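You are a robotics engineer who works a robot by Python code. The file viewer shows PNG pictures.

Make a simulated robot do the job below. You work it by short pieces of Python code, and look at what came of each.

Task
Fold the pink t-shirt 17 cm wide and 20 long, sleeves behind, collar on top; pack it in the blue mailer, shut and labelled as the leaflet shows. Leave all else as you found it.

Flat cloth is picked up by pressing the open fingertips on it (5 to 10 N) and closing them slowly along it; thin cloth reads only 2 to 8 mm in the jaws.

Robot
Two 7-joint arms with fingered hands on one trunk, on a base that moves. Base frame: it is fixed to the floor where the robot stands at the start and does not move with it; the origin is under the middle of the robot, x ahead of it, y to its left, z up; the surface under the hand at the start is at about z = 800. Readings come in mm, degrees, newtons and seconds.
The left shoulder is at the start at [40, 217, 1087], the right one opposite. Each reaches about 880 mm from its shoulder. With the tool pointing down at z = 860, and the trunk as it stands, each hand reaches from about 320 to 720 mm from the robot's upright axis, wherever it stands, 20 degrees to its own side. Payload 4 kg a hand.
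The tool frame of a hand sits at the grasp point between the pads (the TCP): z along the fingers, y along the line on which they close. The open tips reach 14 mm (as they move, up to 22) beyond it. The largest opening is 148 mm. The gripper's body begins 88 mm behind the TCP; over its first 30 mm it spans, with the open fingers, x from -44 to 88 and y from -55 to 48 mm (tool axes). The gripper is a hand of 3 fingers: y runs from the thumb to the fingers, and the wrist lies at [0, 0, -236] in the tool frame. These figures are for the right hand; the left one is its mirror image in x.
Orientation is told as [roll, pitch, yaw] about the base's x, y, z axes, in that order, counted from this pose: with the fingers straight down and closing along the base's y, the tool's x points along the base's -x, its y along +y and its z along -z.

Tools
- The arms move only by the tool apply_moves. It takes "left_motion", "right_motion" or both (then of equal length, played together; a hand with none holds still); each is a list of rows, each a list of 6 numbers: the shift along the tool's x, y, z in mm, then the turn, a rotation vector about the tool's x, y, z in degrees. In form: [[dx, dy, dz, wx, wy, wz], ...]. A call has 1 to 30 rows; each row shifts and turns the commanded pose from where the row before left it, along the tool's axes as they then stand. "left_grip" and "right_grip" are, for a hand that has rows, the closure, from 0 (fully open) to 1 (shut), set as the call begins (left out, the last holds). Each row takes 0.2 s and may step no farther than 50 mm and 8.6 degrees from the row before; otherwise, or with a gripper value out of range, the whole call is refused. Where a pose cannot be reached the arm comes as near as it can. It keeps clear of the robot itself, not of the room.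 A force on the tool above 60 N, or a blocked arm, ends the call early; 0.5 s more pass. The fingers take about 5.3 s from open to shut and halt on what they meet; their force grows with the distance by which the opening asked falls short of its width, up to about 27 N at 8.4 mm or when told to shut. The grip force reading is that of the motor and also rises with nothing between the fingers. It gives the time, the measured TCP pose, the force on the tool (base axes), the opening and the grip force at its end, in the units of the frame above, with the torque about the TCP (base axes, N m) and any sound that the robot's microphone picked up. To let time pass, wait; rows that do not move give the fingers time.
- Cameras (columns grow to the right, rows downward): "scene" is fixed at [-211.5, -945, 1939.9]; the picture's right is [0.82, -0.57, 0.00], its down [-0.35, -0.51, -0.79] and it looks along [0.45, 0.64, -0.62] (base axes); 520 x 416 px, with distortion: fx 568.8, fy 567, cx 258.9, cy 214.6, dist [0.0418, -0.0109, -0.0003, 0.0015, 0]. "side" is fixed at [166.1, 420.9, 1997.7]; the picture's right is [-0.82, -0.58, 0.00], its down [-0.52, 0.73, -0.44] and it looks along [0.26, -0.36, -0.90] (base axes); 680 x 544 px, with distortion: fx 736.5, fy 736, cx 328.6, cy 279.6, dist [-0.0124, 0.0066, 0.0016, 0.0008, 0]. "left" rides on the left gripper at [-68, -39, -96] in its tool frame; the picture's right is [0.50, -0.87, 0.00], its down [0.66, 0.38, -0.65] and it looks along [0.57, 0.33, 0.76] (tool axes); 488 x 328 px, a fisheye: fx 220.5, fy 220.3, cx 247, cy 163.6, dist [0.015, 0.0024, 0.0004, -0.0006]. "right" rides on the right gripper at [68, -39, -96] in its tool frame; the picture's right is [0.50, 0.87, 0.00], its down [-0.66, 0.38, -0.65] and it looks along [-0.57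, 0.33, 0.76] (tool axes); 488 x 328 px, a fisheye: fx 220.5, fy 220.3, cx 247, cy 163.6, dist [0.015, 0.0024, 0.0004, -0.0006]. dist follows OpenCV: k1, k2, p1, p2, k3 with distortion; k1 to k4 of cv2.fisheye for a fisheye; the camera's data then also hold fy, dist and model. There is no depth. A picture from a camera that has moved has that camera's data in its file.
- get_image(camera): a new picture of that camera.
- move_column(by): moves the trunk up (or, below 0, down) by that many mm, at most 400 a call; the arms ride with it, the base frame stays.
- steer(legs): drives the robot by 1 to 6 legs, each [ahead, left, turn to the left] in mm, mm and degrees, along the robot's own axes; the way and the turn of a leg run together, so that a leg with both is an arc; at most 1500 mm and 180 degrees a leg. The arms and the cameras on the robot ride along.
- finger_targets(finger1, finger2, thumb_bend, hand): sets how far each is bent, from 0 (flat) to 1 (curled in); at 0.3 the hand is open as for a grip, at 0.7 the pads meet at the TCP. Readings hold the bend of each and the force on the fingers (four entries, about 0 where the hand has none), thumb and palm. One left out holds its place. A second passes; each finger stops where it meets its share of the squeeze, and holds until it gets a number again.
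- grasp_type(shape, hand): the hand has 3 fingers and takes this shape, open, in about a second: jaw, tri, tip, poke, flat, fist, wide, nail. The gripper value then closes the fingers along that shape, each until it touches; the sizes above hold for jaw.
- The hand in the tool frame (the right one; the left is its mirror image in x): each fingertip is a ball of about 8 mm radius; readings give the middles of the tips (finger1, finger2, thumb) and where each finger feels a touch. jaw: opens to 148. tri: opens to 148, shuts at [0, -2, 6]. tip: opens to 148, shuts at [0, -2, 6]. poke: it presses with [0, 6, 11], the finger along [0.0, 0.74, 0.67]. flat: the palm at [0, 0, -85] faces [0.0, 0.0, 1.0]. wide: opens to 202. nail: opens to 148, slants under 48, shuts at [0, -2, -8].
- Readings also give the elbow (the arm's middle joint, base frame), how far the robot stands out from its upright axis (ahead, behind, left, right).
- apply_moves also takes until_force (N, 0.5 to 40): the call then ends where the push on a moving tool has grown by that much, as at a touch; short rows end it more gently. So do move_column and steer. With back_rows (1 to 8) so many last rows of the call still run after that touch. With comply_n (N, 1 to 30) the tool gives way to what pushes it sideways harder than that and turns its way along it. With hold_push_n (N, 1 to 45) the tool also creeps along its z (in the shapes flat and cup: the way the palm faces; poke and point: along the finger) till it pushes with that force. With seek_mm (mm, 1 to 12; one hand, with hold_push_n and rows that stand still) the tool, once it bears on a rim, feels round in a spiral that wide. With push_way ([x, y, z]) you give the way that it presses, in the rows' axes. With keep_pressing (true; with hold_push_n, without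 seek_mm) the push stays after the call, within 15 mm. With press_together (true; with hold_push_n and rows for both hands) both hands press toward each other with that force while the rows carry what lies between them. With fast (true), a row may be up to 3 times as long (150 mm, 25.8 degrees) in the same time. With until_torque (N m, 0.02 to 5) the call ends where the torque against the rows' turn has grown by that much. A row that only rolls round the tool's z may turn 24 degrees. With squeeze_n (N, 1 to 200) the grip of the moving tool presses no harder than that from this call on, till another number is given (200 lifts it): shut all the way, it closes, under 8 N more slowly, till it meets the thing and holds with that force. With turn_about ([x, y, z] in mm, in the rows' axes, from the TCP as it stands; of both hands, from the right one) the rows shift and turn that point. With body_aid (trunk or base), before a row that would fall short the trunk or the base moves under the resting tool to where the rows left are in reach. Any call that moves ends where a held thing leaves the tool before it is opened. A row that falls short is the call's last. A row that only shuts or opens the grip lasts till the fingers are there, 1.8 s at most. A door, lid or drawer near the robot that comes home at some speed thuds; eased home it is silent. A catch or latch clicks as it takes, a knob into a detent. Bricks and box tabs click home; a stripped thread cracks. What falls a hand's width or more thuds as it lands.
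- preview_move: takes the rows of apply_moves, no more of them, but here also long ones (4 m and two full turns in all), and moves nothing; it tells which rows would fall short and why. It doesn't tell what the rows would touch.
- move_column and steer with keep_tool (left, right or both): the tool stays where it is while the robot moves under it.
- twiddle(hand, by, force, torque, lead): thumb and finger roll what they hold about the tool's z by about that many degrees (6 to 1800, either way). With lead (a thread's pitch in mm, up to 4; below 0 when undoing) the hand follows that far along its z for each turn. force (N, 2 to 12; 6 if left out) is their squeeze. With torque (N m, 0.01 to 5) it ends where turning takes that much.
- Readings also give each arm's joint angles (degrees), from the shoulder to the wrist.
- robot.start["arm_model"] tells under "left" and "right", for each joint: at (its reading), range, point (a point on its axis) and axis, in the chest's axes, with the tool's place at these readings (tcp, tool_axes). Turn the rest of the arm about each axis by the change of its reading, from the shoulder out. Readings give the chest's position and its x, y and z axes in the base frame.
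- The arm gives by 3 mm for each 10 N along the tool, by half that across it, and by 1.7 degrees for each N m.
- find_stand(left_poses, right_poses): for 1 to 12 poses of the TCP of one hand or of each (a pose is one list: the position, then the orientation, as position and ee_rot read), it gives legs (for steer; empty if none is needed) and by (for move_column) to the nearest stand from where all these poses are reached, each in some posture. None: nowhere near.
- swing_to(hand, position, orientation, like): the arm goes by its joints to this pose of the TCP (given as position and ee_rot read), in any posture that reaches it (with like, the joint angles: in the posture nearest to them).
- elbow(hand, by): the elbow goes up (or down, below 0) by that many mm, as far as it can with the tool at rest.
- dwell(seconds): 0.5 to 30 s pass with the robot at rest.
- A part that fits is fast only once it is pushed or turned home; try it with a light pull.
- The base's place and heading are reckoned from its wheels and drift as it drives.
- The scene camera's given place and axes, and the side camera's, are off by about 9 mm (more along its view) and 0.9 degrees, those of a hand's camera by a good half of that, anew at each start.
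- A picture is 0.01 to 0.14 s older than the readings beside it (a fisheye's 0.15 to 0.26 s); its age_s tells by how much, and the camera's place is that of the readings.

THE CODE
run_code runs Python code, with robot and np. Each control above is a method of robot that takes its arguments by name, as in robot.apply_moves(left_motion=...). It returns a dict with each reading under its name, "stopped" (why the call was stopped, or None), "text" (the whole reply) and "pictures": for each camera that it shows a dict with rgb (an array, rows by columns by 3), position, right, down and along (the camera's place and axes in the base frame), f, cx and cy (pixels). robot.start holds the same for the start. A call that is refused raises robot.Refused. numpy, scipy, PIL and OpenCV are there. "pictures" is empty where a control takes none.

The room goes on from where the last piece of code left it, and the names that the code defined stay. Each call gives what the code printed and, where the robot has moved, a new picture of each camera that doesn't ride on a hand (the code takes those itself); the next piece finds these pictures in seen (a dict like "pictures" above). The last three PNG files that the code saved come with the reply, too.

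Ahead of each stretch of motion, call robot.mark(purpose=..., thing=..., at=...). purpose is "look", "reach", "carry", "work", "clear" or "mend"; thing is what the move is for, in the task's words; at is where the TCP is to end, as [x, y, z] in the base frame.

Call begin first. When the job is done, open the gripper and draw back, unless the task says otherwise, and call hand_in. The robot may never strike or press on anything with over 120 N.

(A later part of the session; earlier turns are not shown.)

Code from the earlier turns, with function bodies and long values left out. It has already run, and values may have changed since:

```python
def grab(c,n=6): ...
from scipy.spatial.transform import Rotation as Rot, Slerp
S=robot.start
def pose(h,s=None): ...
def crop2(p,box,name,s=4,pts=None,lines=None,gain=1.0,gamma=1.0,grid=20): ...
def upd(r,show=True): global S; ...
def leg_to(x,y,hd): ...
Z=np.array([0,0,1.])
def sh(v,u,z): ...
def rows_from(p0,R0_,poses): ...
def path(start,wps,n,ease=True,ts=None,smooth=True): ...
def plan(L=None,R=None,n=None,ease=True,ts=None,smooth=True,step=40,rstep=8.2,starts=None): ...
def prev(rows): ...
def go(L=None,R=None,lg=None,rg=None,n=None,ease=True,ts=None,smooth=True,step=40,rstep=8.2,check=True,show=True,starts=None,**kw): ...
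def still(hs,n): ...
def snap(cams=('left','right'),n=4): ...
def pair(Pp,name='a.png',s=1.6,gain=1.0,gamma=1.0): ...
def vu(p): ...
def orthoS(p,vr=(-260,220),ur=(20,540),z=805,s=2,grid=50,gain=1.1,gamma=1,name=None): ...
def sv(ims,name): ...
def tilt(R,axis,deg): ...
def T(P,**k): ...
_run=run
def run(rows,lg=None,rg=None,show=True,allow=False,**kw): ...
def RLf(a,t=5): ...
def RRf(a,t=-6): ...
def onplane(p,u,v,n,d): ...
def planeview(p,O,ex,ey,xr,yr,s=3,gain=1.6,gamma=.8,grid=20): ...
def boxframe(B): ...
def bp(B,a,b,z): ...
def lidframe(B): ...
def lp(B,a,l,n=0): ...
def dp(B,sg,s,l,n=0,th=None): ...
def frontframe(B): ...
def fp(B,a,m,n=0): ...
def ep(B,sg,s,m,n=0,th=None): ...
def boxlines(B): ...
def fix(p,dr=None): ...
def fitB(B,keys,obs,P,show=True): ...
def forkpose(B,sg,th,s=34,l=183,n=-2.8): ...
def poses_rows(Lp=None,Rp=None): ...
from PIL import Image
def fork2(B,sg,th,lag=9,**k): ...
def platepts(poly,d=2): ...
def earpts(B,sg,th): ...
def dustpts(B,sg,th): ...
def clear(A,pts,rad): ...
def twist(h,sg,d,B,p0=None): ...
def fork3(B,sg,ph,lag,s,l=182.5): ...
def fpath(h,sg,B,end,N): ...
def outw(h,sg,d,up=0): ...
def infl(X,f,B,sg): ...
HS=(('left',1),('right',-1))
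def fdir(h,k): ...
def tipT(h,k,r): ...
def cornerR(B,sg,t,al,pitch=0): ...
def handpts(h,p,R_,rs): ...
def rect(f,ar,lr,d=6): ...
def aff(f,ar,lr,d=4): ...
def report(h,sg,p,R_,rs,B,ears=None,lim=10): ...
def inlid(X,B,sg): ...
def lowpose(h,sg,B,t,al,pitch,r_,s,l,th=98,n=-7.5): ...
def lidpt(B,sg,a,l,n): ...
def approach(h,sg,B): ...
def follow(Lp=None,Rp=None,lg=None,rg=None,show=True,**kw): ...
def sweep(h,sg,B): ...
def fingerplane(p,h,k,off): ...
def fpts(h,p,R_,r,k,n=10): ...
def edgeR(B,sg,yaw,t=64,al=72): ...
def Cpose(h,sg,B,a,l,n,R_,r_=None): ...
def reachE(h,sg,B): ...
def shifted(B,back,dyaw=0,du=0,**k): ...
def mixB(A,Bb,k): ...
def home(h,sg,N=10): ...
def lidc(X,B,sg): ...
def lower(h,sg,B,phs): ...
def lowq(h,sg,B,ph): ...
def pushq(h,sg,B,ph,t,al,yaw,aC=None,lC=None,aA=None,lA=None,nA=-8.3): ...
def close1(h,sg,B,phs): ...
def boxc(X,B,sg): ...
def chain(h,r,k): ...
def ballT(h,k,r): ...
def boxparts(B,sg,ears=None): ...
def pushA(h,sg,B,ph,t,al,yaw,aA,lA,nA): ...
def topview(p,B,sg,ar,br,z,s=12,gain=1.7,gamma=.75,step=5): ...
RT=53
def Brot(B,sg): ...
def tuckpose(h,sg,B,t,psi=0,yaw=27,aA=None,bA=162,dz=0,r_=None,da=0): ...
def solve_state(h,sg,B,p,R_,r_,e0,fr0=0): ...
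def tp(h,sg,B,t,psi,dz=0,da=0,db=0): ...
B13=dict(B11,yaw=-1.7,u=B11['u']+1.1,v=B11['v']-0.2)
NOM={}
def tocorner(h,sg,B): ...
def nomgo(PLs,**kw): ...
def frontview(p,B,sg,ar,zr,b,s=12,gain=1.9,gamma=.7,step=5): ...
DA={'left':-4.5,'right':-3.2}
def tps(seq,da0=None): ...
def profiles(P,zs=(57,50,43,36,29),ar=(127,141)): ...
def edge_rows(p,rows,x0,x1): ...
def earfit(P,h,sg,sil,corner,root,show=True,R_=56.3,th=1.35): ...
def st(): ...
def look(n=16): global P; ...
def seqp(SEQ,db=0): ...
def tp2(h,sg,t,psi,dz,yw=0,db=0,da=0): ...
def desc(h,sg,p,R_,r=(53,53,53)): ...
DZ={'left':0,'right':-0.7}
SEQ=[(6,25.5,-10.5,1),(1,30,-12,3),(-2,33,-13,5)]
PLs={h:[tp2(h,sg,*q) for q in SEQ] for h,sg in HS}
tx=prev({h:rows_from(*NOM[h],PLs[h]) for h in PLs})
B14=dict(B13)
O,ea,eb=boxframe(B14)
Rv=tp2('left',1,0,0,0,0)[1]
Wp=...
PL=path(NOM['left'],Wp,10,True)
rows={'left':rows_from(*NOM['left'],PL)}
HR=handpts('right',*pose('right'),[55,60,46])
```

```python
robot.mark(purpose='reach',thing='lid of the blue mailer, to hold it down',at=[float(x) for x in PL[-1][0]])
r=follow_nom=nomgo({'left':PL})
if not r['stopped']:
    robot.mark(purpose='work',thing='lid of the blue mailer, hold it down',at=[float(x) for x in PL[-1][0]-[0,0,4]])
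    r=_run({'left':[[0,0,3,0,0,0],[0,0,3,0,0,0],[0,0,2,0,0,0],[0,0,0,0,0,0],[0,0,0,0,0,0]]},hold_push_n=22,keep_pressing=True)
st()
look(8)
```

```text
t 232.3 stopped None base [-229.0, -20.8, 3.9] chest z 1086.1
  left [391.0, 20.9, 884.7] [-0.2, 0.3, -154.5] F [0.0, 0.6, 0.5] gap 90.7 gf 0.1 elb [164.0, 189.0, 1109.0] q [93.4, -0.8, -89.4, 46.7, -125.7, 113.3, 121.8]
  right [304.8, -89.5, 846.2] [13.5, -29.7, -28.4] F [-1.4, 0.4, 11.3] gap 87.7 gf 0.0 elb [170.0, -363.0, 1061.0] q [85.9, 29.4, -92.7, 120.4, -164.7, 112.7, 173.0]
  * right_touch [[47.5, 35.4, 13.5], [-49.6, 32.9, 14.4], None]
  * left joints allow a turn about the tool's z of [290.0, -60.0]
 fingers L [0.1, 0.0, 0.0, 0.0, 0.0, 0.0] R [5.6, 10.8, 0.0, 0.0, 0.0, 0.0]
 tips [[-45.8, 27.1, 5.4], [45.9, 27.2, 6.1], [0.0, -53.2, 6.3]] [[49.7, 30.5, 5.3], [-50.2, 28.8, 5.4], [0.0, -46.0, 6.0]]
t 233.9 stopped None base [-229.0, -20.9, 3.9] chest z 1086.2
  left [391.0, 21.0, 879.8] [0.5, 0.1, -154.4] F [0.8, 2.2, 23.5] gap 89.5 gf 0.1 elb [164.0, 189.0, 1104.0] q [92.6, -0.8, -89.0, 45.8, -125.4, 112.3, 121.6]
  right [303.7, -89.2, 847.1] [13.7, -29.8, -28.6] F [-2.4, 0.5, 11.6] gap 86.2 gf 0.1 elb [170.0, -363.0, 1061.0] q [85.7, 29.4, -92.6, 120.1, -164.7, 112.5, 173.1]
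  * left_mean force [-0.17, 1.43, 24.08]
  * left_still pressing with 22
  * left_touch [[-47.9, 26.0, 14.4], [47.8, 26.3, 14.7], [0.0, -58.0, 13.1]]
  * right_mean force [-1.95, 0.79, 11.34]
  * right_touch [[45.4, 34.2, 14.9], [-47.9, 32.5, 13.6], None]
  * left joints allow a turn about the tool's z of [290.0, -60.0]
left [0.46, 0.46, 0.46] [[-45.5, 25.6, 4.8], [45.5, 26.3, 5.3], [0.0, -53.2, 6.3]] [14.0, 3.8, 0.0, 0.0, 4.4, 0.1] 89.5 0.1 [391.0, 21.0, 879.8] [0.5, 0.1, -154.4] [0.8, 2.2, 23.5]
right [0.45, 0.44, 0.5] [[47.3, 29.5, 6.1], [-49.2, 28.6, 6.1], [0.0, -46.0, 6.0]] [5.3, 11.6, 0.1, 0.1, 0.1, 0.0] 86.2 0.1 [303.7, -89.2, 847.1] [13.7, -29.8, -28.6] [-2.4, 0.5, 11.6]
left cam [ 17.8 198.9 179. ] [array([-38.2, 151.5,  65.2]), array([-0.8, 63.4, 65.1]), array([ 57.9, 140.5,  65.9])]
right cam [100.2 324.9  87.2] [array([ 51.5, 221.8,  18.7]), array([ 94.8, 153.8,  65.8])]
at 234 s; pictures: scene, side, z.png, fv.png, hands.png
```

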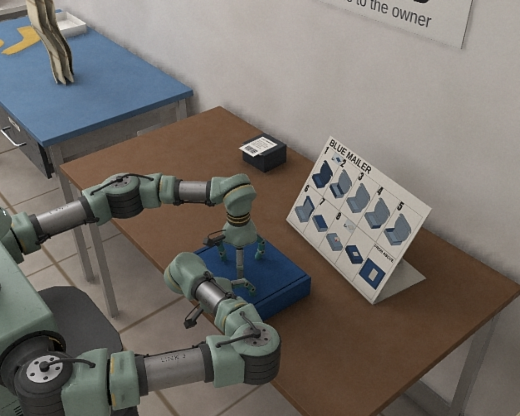

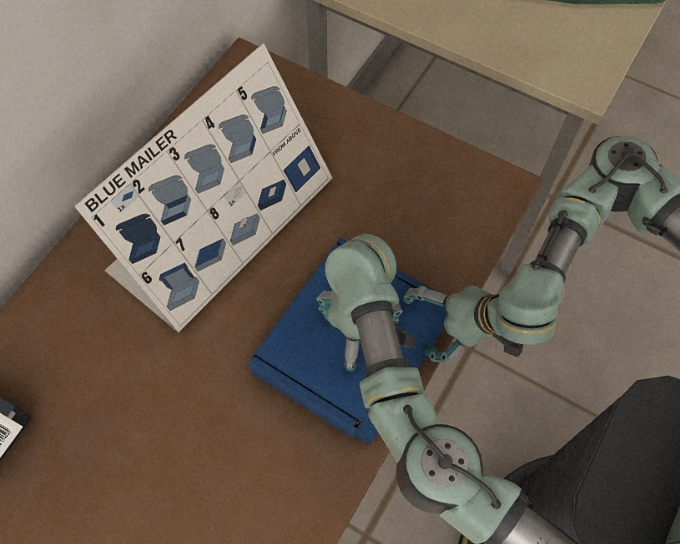

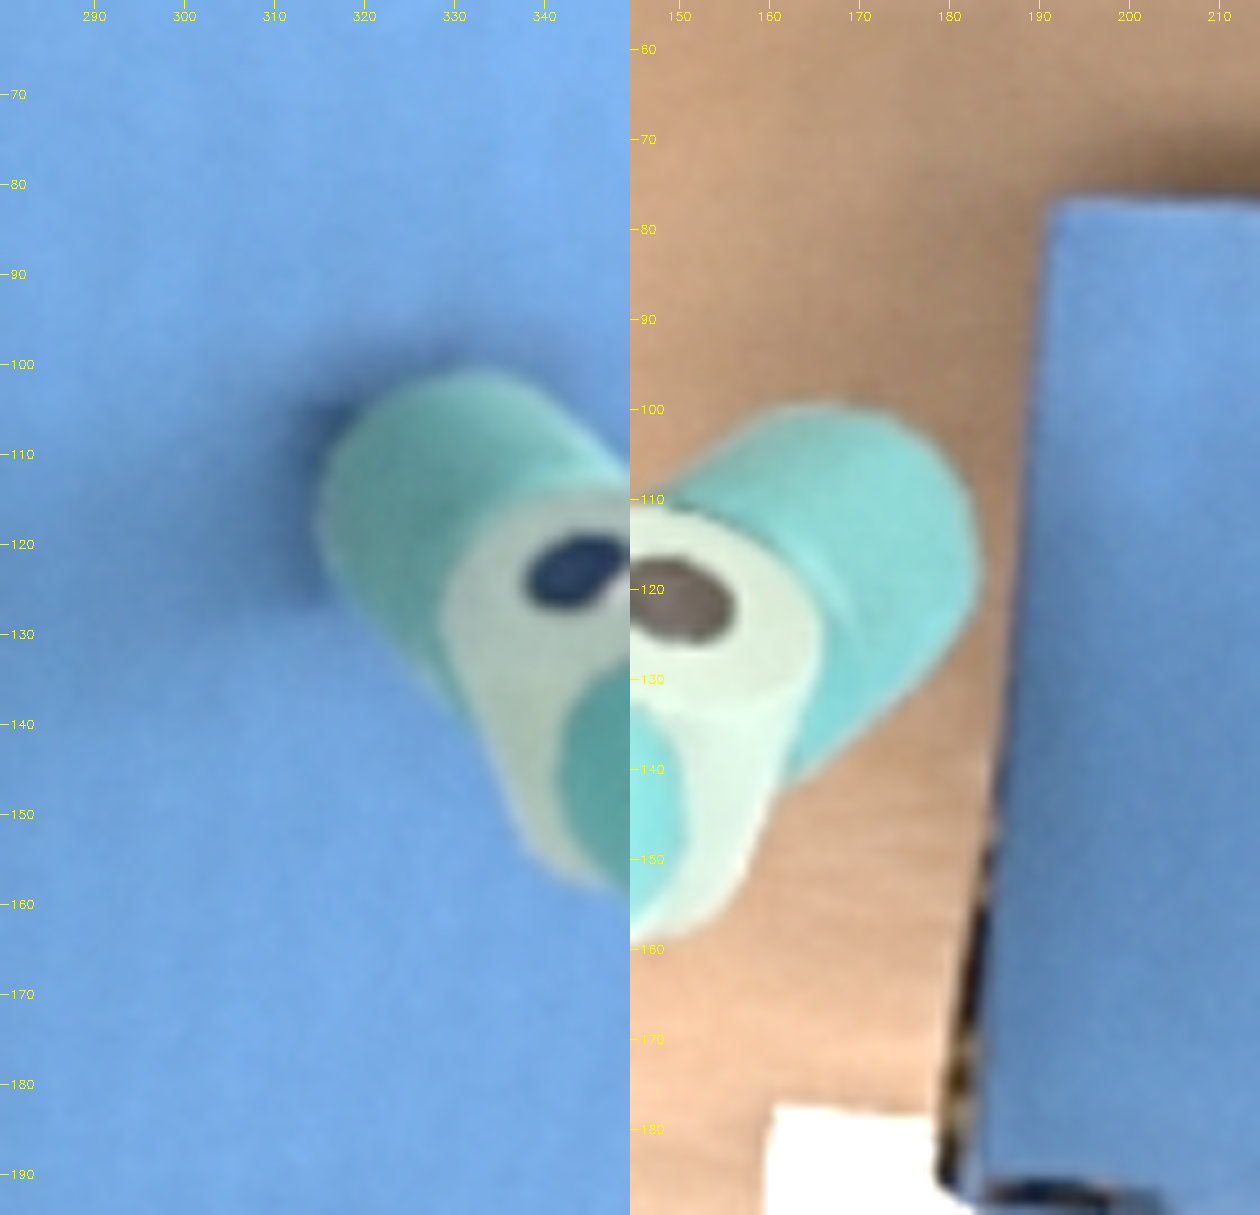

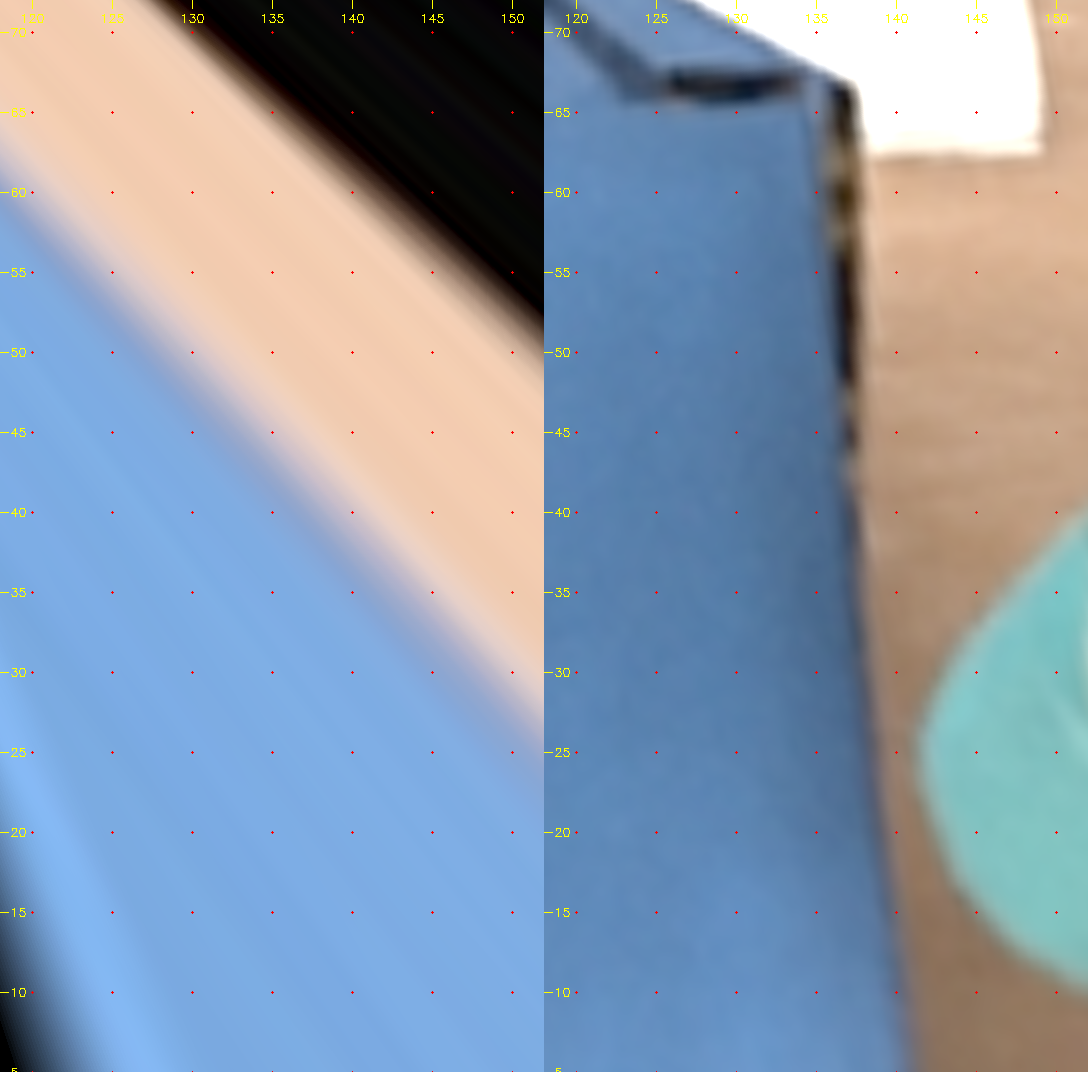

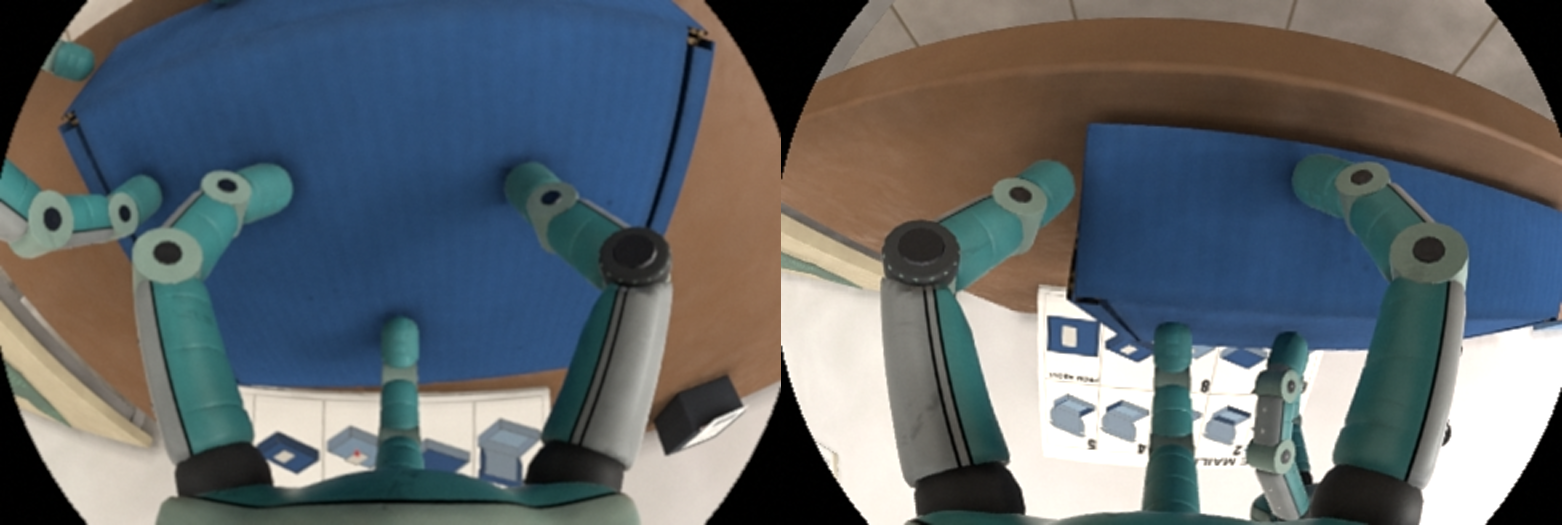

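```python
cum=np.cumsum([4,5,4,3,2,2,1.5,1.5,1.2,1.0])
PR=[]
for i,d in enumerate(cum):
    s=min(1,(i+1)/3)
    PR.append(tp2('right',-1,-2,33+1*s,-13+6*s,5-4*s,db=-d-3*s,da=1.5*s))
rows={'right':rows_from(*NOM['right'],PR)}
print(prev(rows));print(desc('right',-1,*PR[-1],r=(55,56,46)))
robot.mark(purpose='work',thing='front flap of the blue mailer, press it home',at=[float(x) for x in PR[-1][0]])
r=nomgo({'right':PR},until_force=13)
print(r['text'][:600])
look(8)
```

```text
every row is in reach
right fingertips at the last pose, as now bent (base frame): [[309.0, -50.0, 822.0], [384.0, -85.0, 870.0], [323.0, -137.0, 831.0]]
([[63.0, 202.0, 18.0], [102.0, 129.0, 68.0], [150.0, 193.0, 29.0]], 'wrist', [98.0, 310.0, 242.0])
t 235.7 stopped stopped in row 5 (right hand): the force on the tool changed by as much as was asked; the commanded pose now lies on the row's line, as far along as the tool got base [-229.0, -20.8, 3.9] chest z 1086.1
  left [391.6, 21.2, 880.1] [0.8, 0.1, -154.1] F [2.7, 2.7, 23.2] gap 90.3 gf 0.1 elb [164.0, 191.0, 1104.0] q [92.6, -0.6, -88.8, 46.2, -125.5, 112.1, 122.2]
  right [313.4, -91.7, 851.8] [14.1, -29.9, -23.6] F [-9.2, -0.2, 1.5] gap 83.2 gf 0.1 elb [164.0, -377.0, 1058.0] q [85.0, 31.8, -90.8, 119.8, -162.5, 107.6, 168.1]
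  * left_still pressing with 22
  * left_touch [[-47.6, 24.0, 15.8], [49.2, 26.5, 15.4], [0.1, -57.8, 13.3]]
  * right_touch [[46.7, 34.4, 14.5], [-40.8, 28.2, 14.8], None]
  * right joints allow a turn about the tool's z of [0.0, -360.0]
  * stopped in row 5 (right hand) the force on the tool changed by as much as was asked; the commanded pose now lies on the row's line, as far along as the tool got
STOP stopped in row 5 (right hand): the force on the tool changed by as much as was asked; the commanded pose now lies on the row's line, as far along as the tool got
 fingers L [13.9, 4.7, 0.0, 0.0, 3.2, 0.0] R [7.8, 1.7, 0.1, 0.1, 0.0, 0.0]
 tips [[-45.1, 27.0, 5.4], [47.6, 26.0, 5.8], [0.0, -53.2, 6.3]] [[47.3, 29.5, 6.1], [-42.5, 26.3, 6.3], [0.0, -46.0, 6.0]]
t: 235.7
left_position: [391.6, 21.2, 880.1]
left_ee_rot: [0.8, 0.1, -154.1]
left_ft_force: [2.7, 2.7, 23.2]
left_still pressing with: 22
left_torque: [-0.62, 0.35, 0.17]
left_finger_gap: 90.3
left_grasp_force: 0.1
left_shape: jaw
left_bend: [0.46, 0.45, 0.45]
left_finger forces: [13.9, 4.7, 0.0, 0.0, 3.2, 0.0]
left_fingertips: [[-45.1, 27.0, 5.4], [47.6, 26.0, 5.8], [0.0, -53.2, 6.3]]
left_touch: [[-47.6, 24.0, 15.8], [49.2, 26.5, 15.4], [0.1, -57.8, 13.3]]
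left_joint angles: [92.6, -0.6, -88.8, 46.2, -125.5, 112.1, 122.2]
left_elbow: [164.0, 191.0, 1104.0]
right_position: [313.4, -91.7, 851.
left cam [ 18.  198.5 179.1] [array([-36.3, 151.2,  64.3]), array([-0.1, 61.4, 64.9]), array([ 57.7, 140. ,  65.7])]
right cam [113.3 315.4  91.2] [array([ 54.9, 217.8,  23.3]), array([ 94. , 151.4,  65.4])]
at 236 s; pictures: scene, side, z.png, fv.png, hands.png
```

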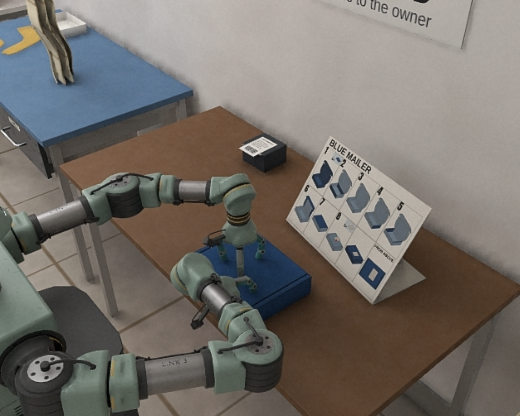

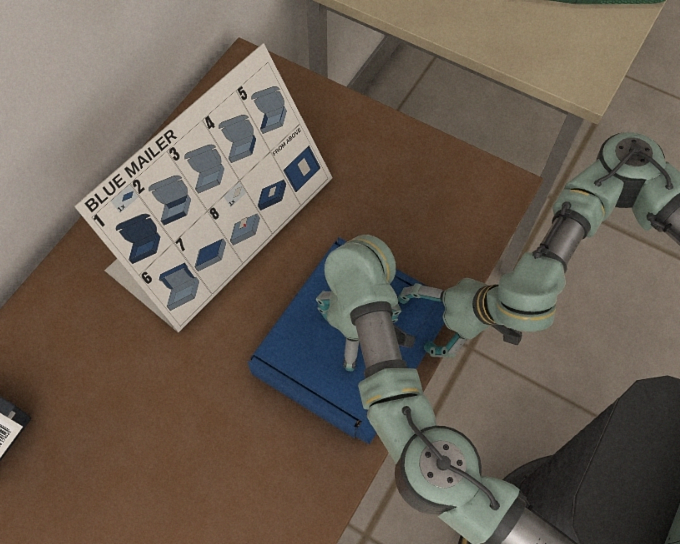

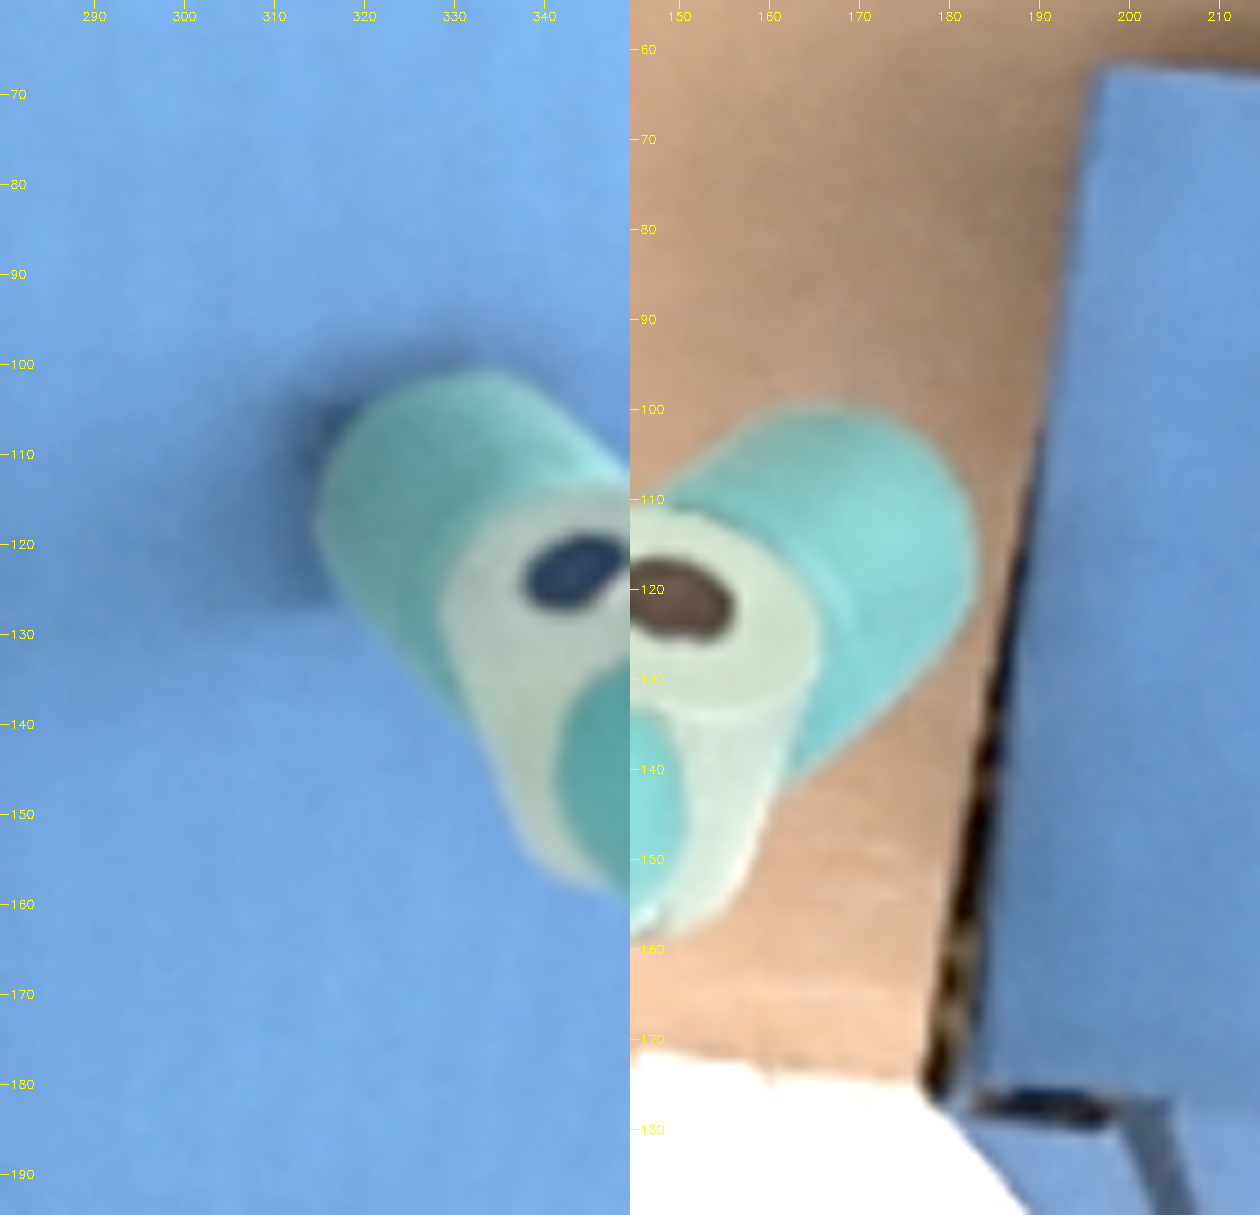

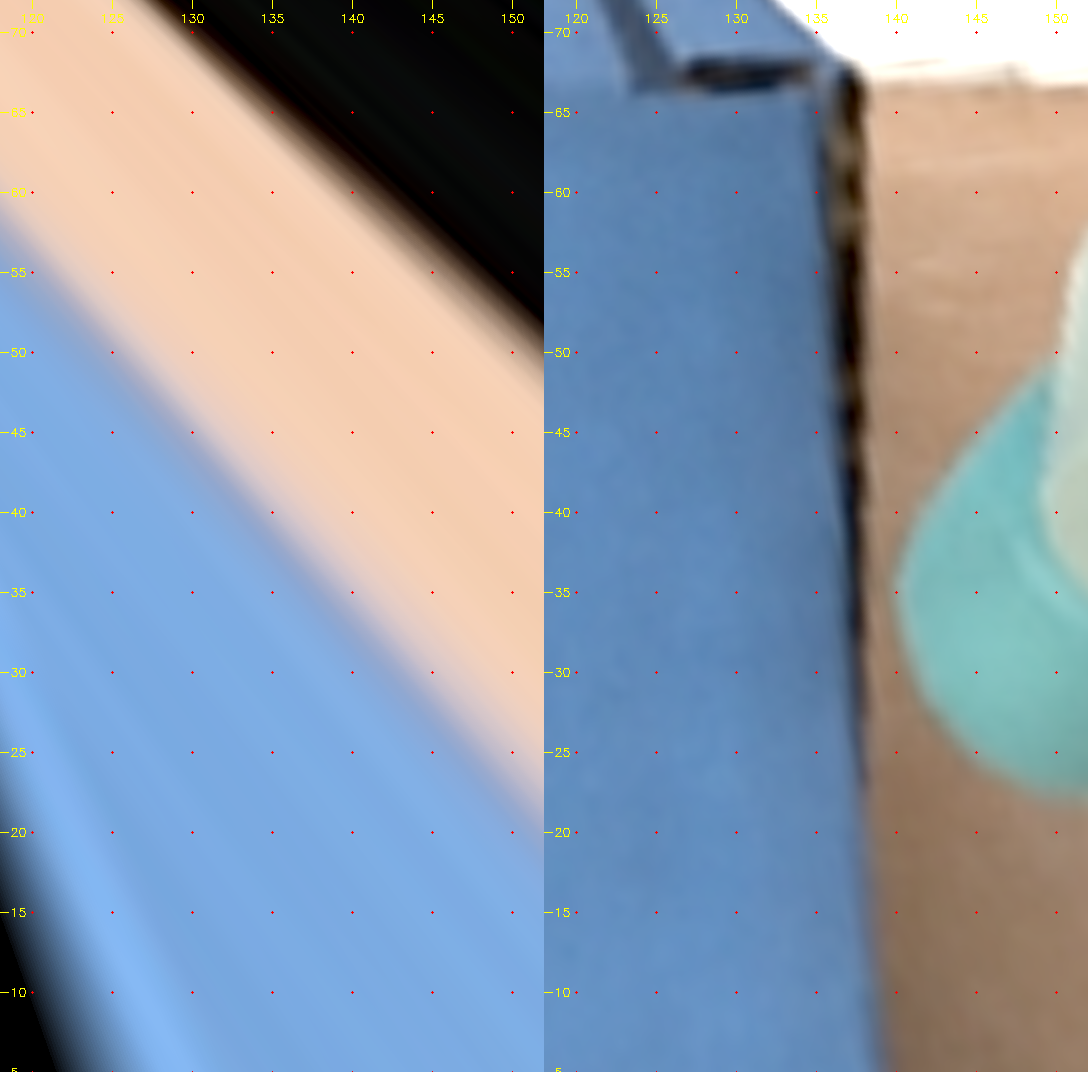

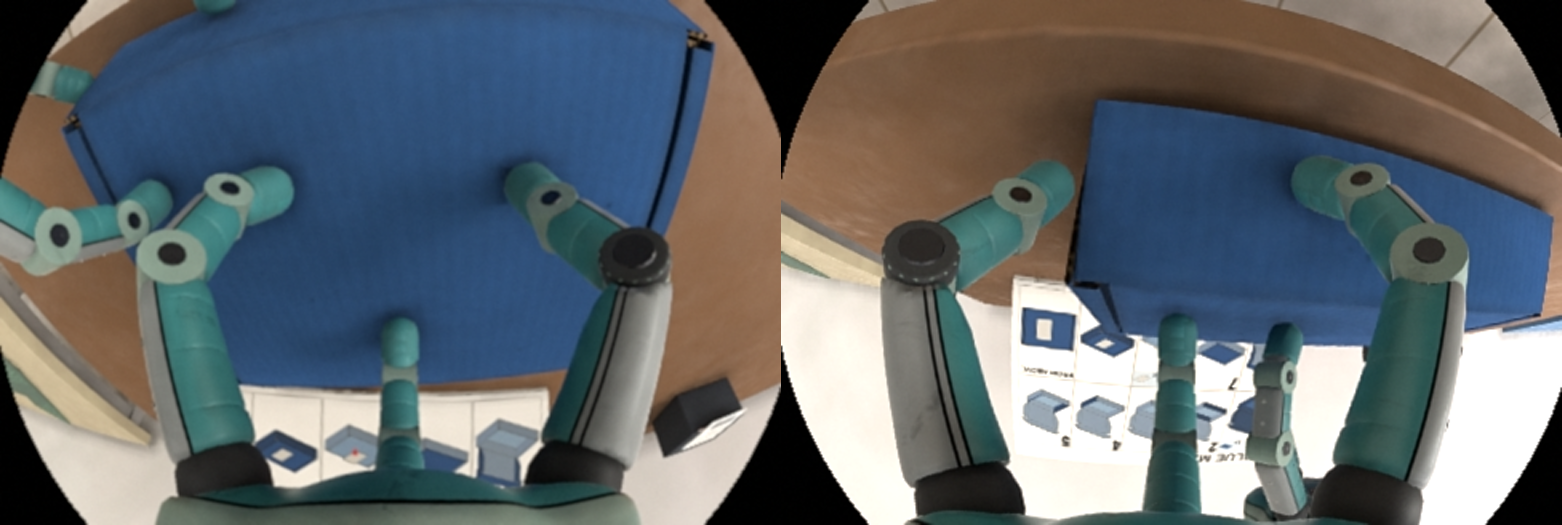

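```python
p,R_=pose('right');O,ea,eb=boxframe(B13)
d=R_.T@(-eb)
rows={'right':[[*map(float,d*s),0,0,0] for s in(3,3,2.5,2,2,1.5,1.5,1.2,1,1)]}
print(prev(rows)[:100])
r=_run(rows,until_force=8)
st()
look(8)
```

```text
every row is in reach
right fingertips at the last pose, as now bent (base frame): [[311.0, -48.0, 8
t 238.8 stopped None base [-229.0, -20.9, 3.9] chest z 1086.2
  left [392.6, 21.4, 880.0] [0.7, 0.2, -154.0] F [5.8, 2.0, 23.1] gap 89.2 gf 0.1 elb [164.0, 190.0, 1104.0] q [92.6, -0.6, -88.8, 46.0, -125.5, 112.1, 122.1]
  right [330.6, -91.2, 850.4] [13.5, -29.4, -22.9] F [-11.8, -0.2, -0.6] gap 84.7 gf 0.1 elb [165.0, -374.0, 1056.0] q [84.6, 31.3, -89.9, 115.6, -160.7, 105.5, 165.2]
  * left_still pressing with 22
  * left_touch [[-49.5, 24.6, 15.0], [48.5, 24.1, 14.6], [-0.6, -57.6, 14.4]]
  * right_touch [[47.3, 32.6, 13.3], [-42.2, 25.8, 12.6], [2.2, -39.5, 5.8]]
  * right joints allow a turn about the tool's z of [10.0, -360.0]
left [0.46, 0.46, 0.46] [[-46.5, 28.1, 6.1], [44.6, 27.4, 6.4], [0.0, -53.2, 6.3]] [13.9, 3.9, 0.0, 0.0, 3.6, 0.0] 89.2 0.1 [392.6, 21.4, 880.0] [0.7, 0.2, -154.0] [5.8, 2.0, 23.1]
right [0.45, 0.46, 0.48] [[47.5, 28.1, 5.8], [-44.2, 27.1, 6.5], [0.9, -46.8, 5.0]] [10.8, 0.3, 0.0, 0.0, 0.4, 0.0] 84.7 0.1 [330.6, -91.2, 850.4] [13.5, -29.4, -22.9] [-11.8, -0.2, -0.6]
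left cam [ 17.7 197.7 179. ] [array([-37.5, 151.6,  64.8]), array([ 2.1, 62. , 65.6]), array([ 57.4, 139.6,  64.6])]
right cam [115.  297.5  90.7] [array([ 56.9, 202.9,  22.2]), array([ 96.6, 134.9,  65.4]), array([140.7, 193.9,  36.1])]
at 241 s; pictures: scene, side, z.png, fv.png, hands.png
```

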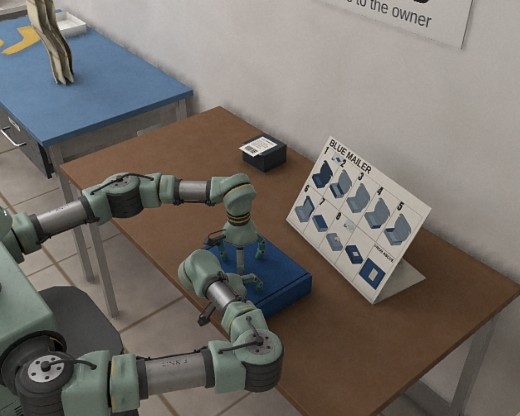

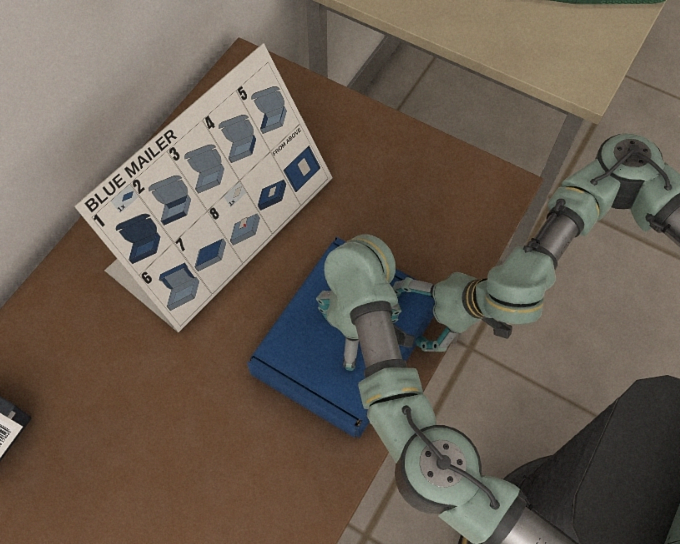

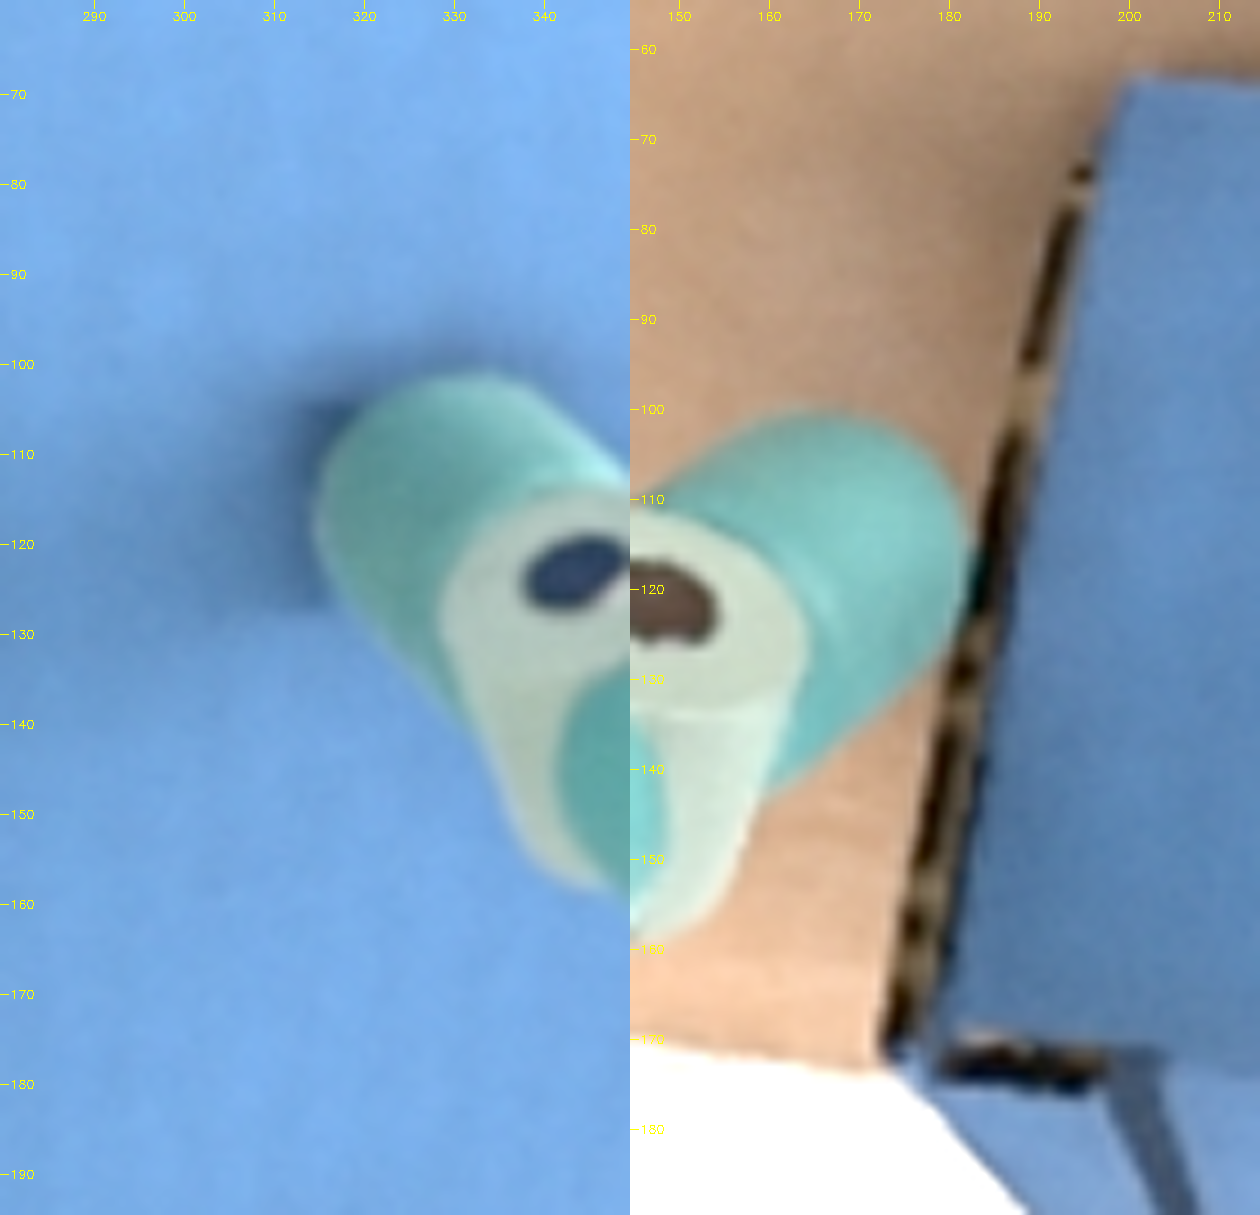

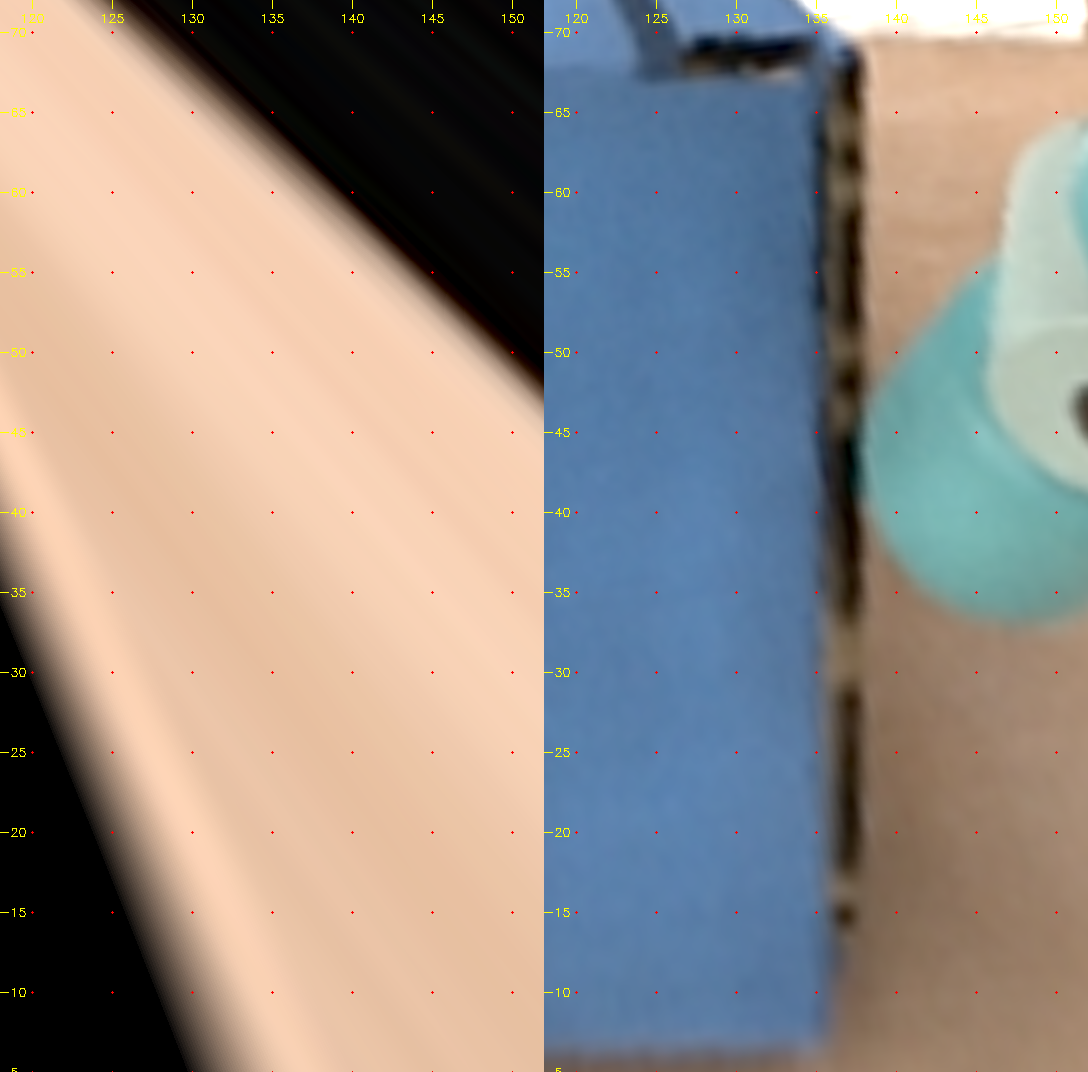

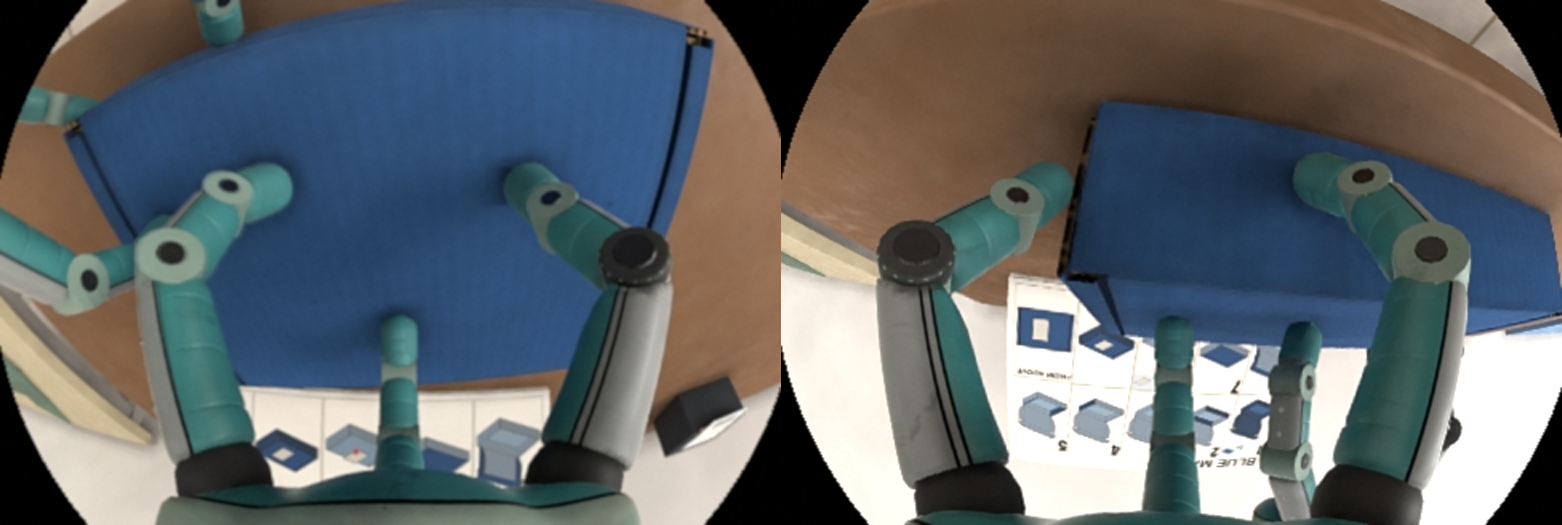

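```python
P=snap(['left','right'],12)
crop2(P['left'],(400,0,460,50),'a.png',12,gain=2,gamma=.7,grid=10)
crop2(P['left'],(25,55,85,105),'b.png',12,gain=2,gamma=.7,grid=10)
Image.fromarray(np.hstack([np.array(Image.open(n)) for n in('a.png','b.png')])).save('a.png')
crop2(P['right'],(430,110,488,215),'b.png',8,gain=2,gamma=.7,grid=10)
PS=grab('side',10);PS['cam']='side';PS=fix(PS)
crop2(PS,(320,380,400,450),'c.png',12,gain=2.2,gamma=.7,grid=10)
```

```text
at 241 s; pictures: a.png, b.png, c.png
```

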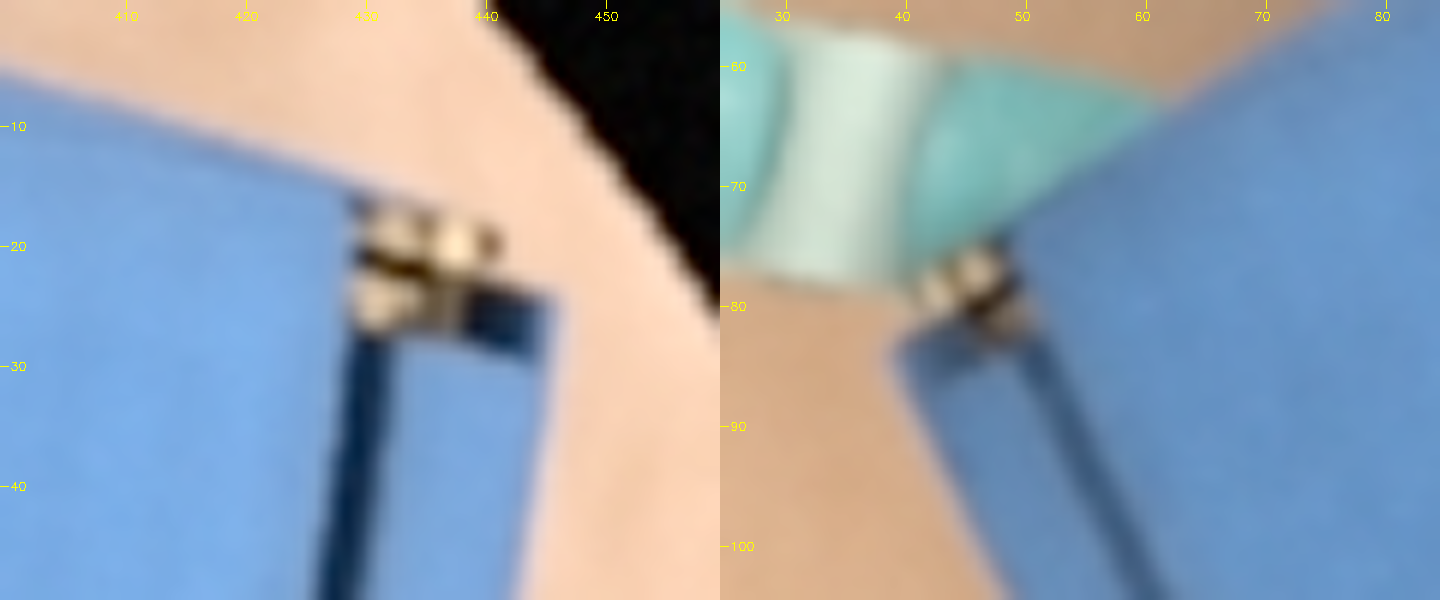

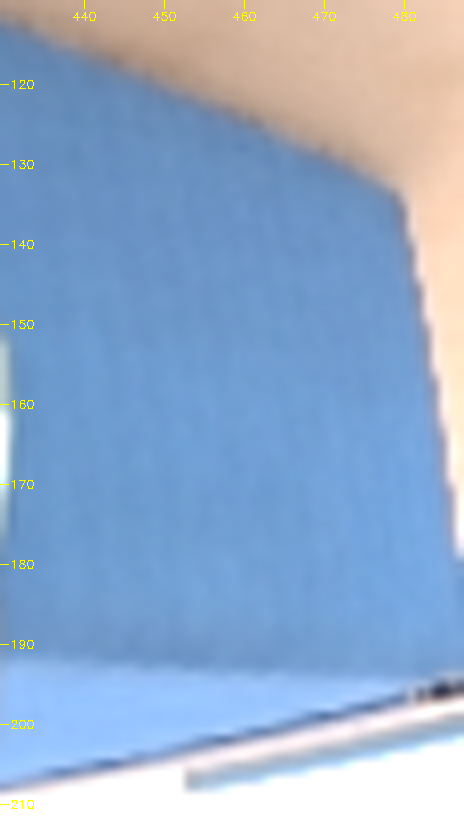

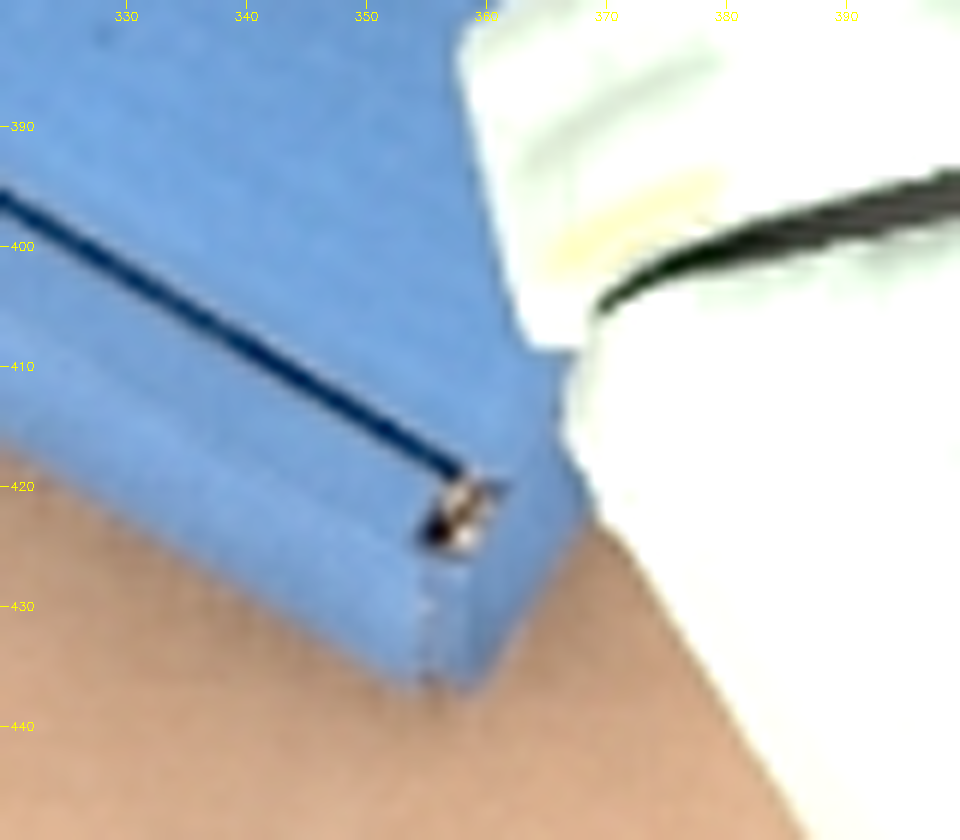

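```python
p,R_=pose('right');d=R_.T@(-eb)
rows={'right':[[*map(float,d*s),0,0,0] for s in(1.5,1.5,1,1)]}
r=_run(rows,until_force=6)
st()
for h,sg in HS: print(h,[np.round(boxc(pose(h)[0]+pose(h)[1]@np.array(t),B13,sg),1) for t in (S.get(h+'_touch') or []) if t])
P=snap(['left','right'],8)
crop2(P['right'],(160,50,230,190),'b.png',7,gain=2,gamma=.7,grid=10)
PS=grab('side',10);PS['cam']='side';PS=fix(PS)
crop2(PS,(320,380,400,450),'c.png',12,gain=2.2,gamma=.7,grid=10)
```

```text
t 242.7 stopped None base [-229.0, -20.9, 3.9] chest z 1086.2
  left [392.7, 21.2, 880.3] [0.7, 0.1, -154.3] F [5.5, 0.7, 22.8] gap 91.8 gf 0.1 elb [164.0, 190.0, 1104.0] q [92.7, -0.7, -88.9, 45.8, -125.4, 112.2, 121.7]
  right [335.7, -92.2, 850.1] [13.4, -29.5, -22.9] F [-11.0, -1.5, 0.4] gap 83.6 gf 0.0 elb [165.0, -374.0, 1056.0] q [84.5, 31.3, -89.7, 114.6, -160.6, 104.9, 164.6]
  * left_still pressing with 22
  * left_touch [[-48.9, 26.2, 14.7], [49.4, 26.0, 15.3], [0.6, -57.2, 14.6]]
  * right_touch [[45.3, 34.6, 14.0], [-40.7, 24.9, 11.7], [3.0, -40.3, 5.6]]
  * right joints allow a turn about the tool's z of [10.0, -360.0]
left [0.45, 0.45, 0.46] [[-46.9, 27.0, 6.7], [47.1, 27.4, 5.5], [0.0, -53.2, 6.3]] [12.4, 4.2, 0.0, 0.1, 5.1, 0.0] 91.8 0.1 [392.7, 21.2, 880.3] [0.7, 0.1, -154.3] [5.5, 0.7, 22.8]
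right [0.45, 0.46, 0.49] [[45.8, 28.8, 4.9], [-45.3, 26.6, 5.5], [0.3, -46.1, 5.0]] [10.9, 0.4, 0.1, 0.0, 0.2, 0.0] 83.6 0.0 [335.7, -92.2, 850.1] [13.4, -29.5, -22.9] [-11.0, -1.5, 0.4]
left [array([-38.7, 150.6,  65.5]), array([ 0.2, 60.3, 65.1]), array([ 57.4, 138. ,  64.7])]
right [array([ 57. , 195.2,  22.6]), array([ 98.1, 131.8,  65. ]), array([142.3, 189.9,  35.5])]
at 250 s; pictures: scene, side, b.png, c.png
```

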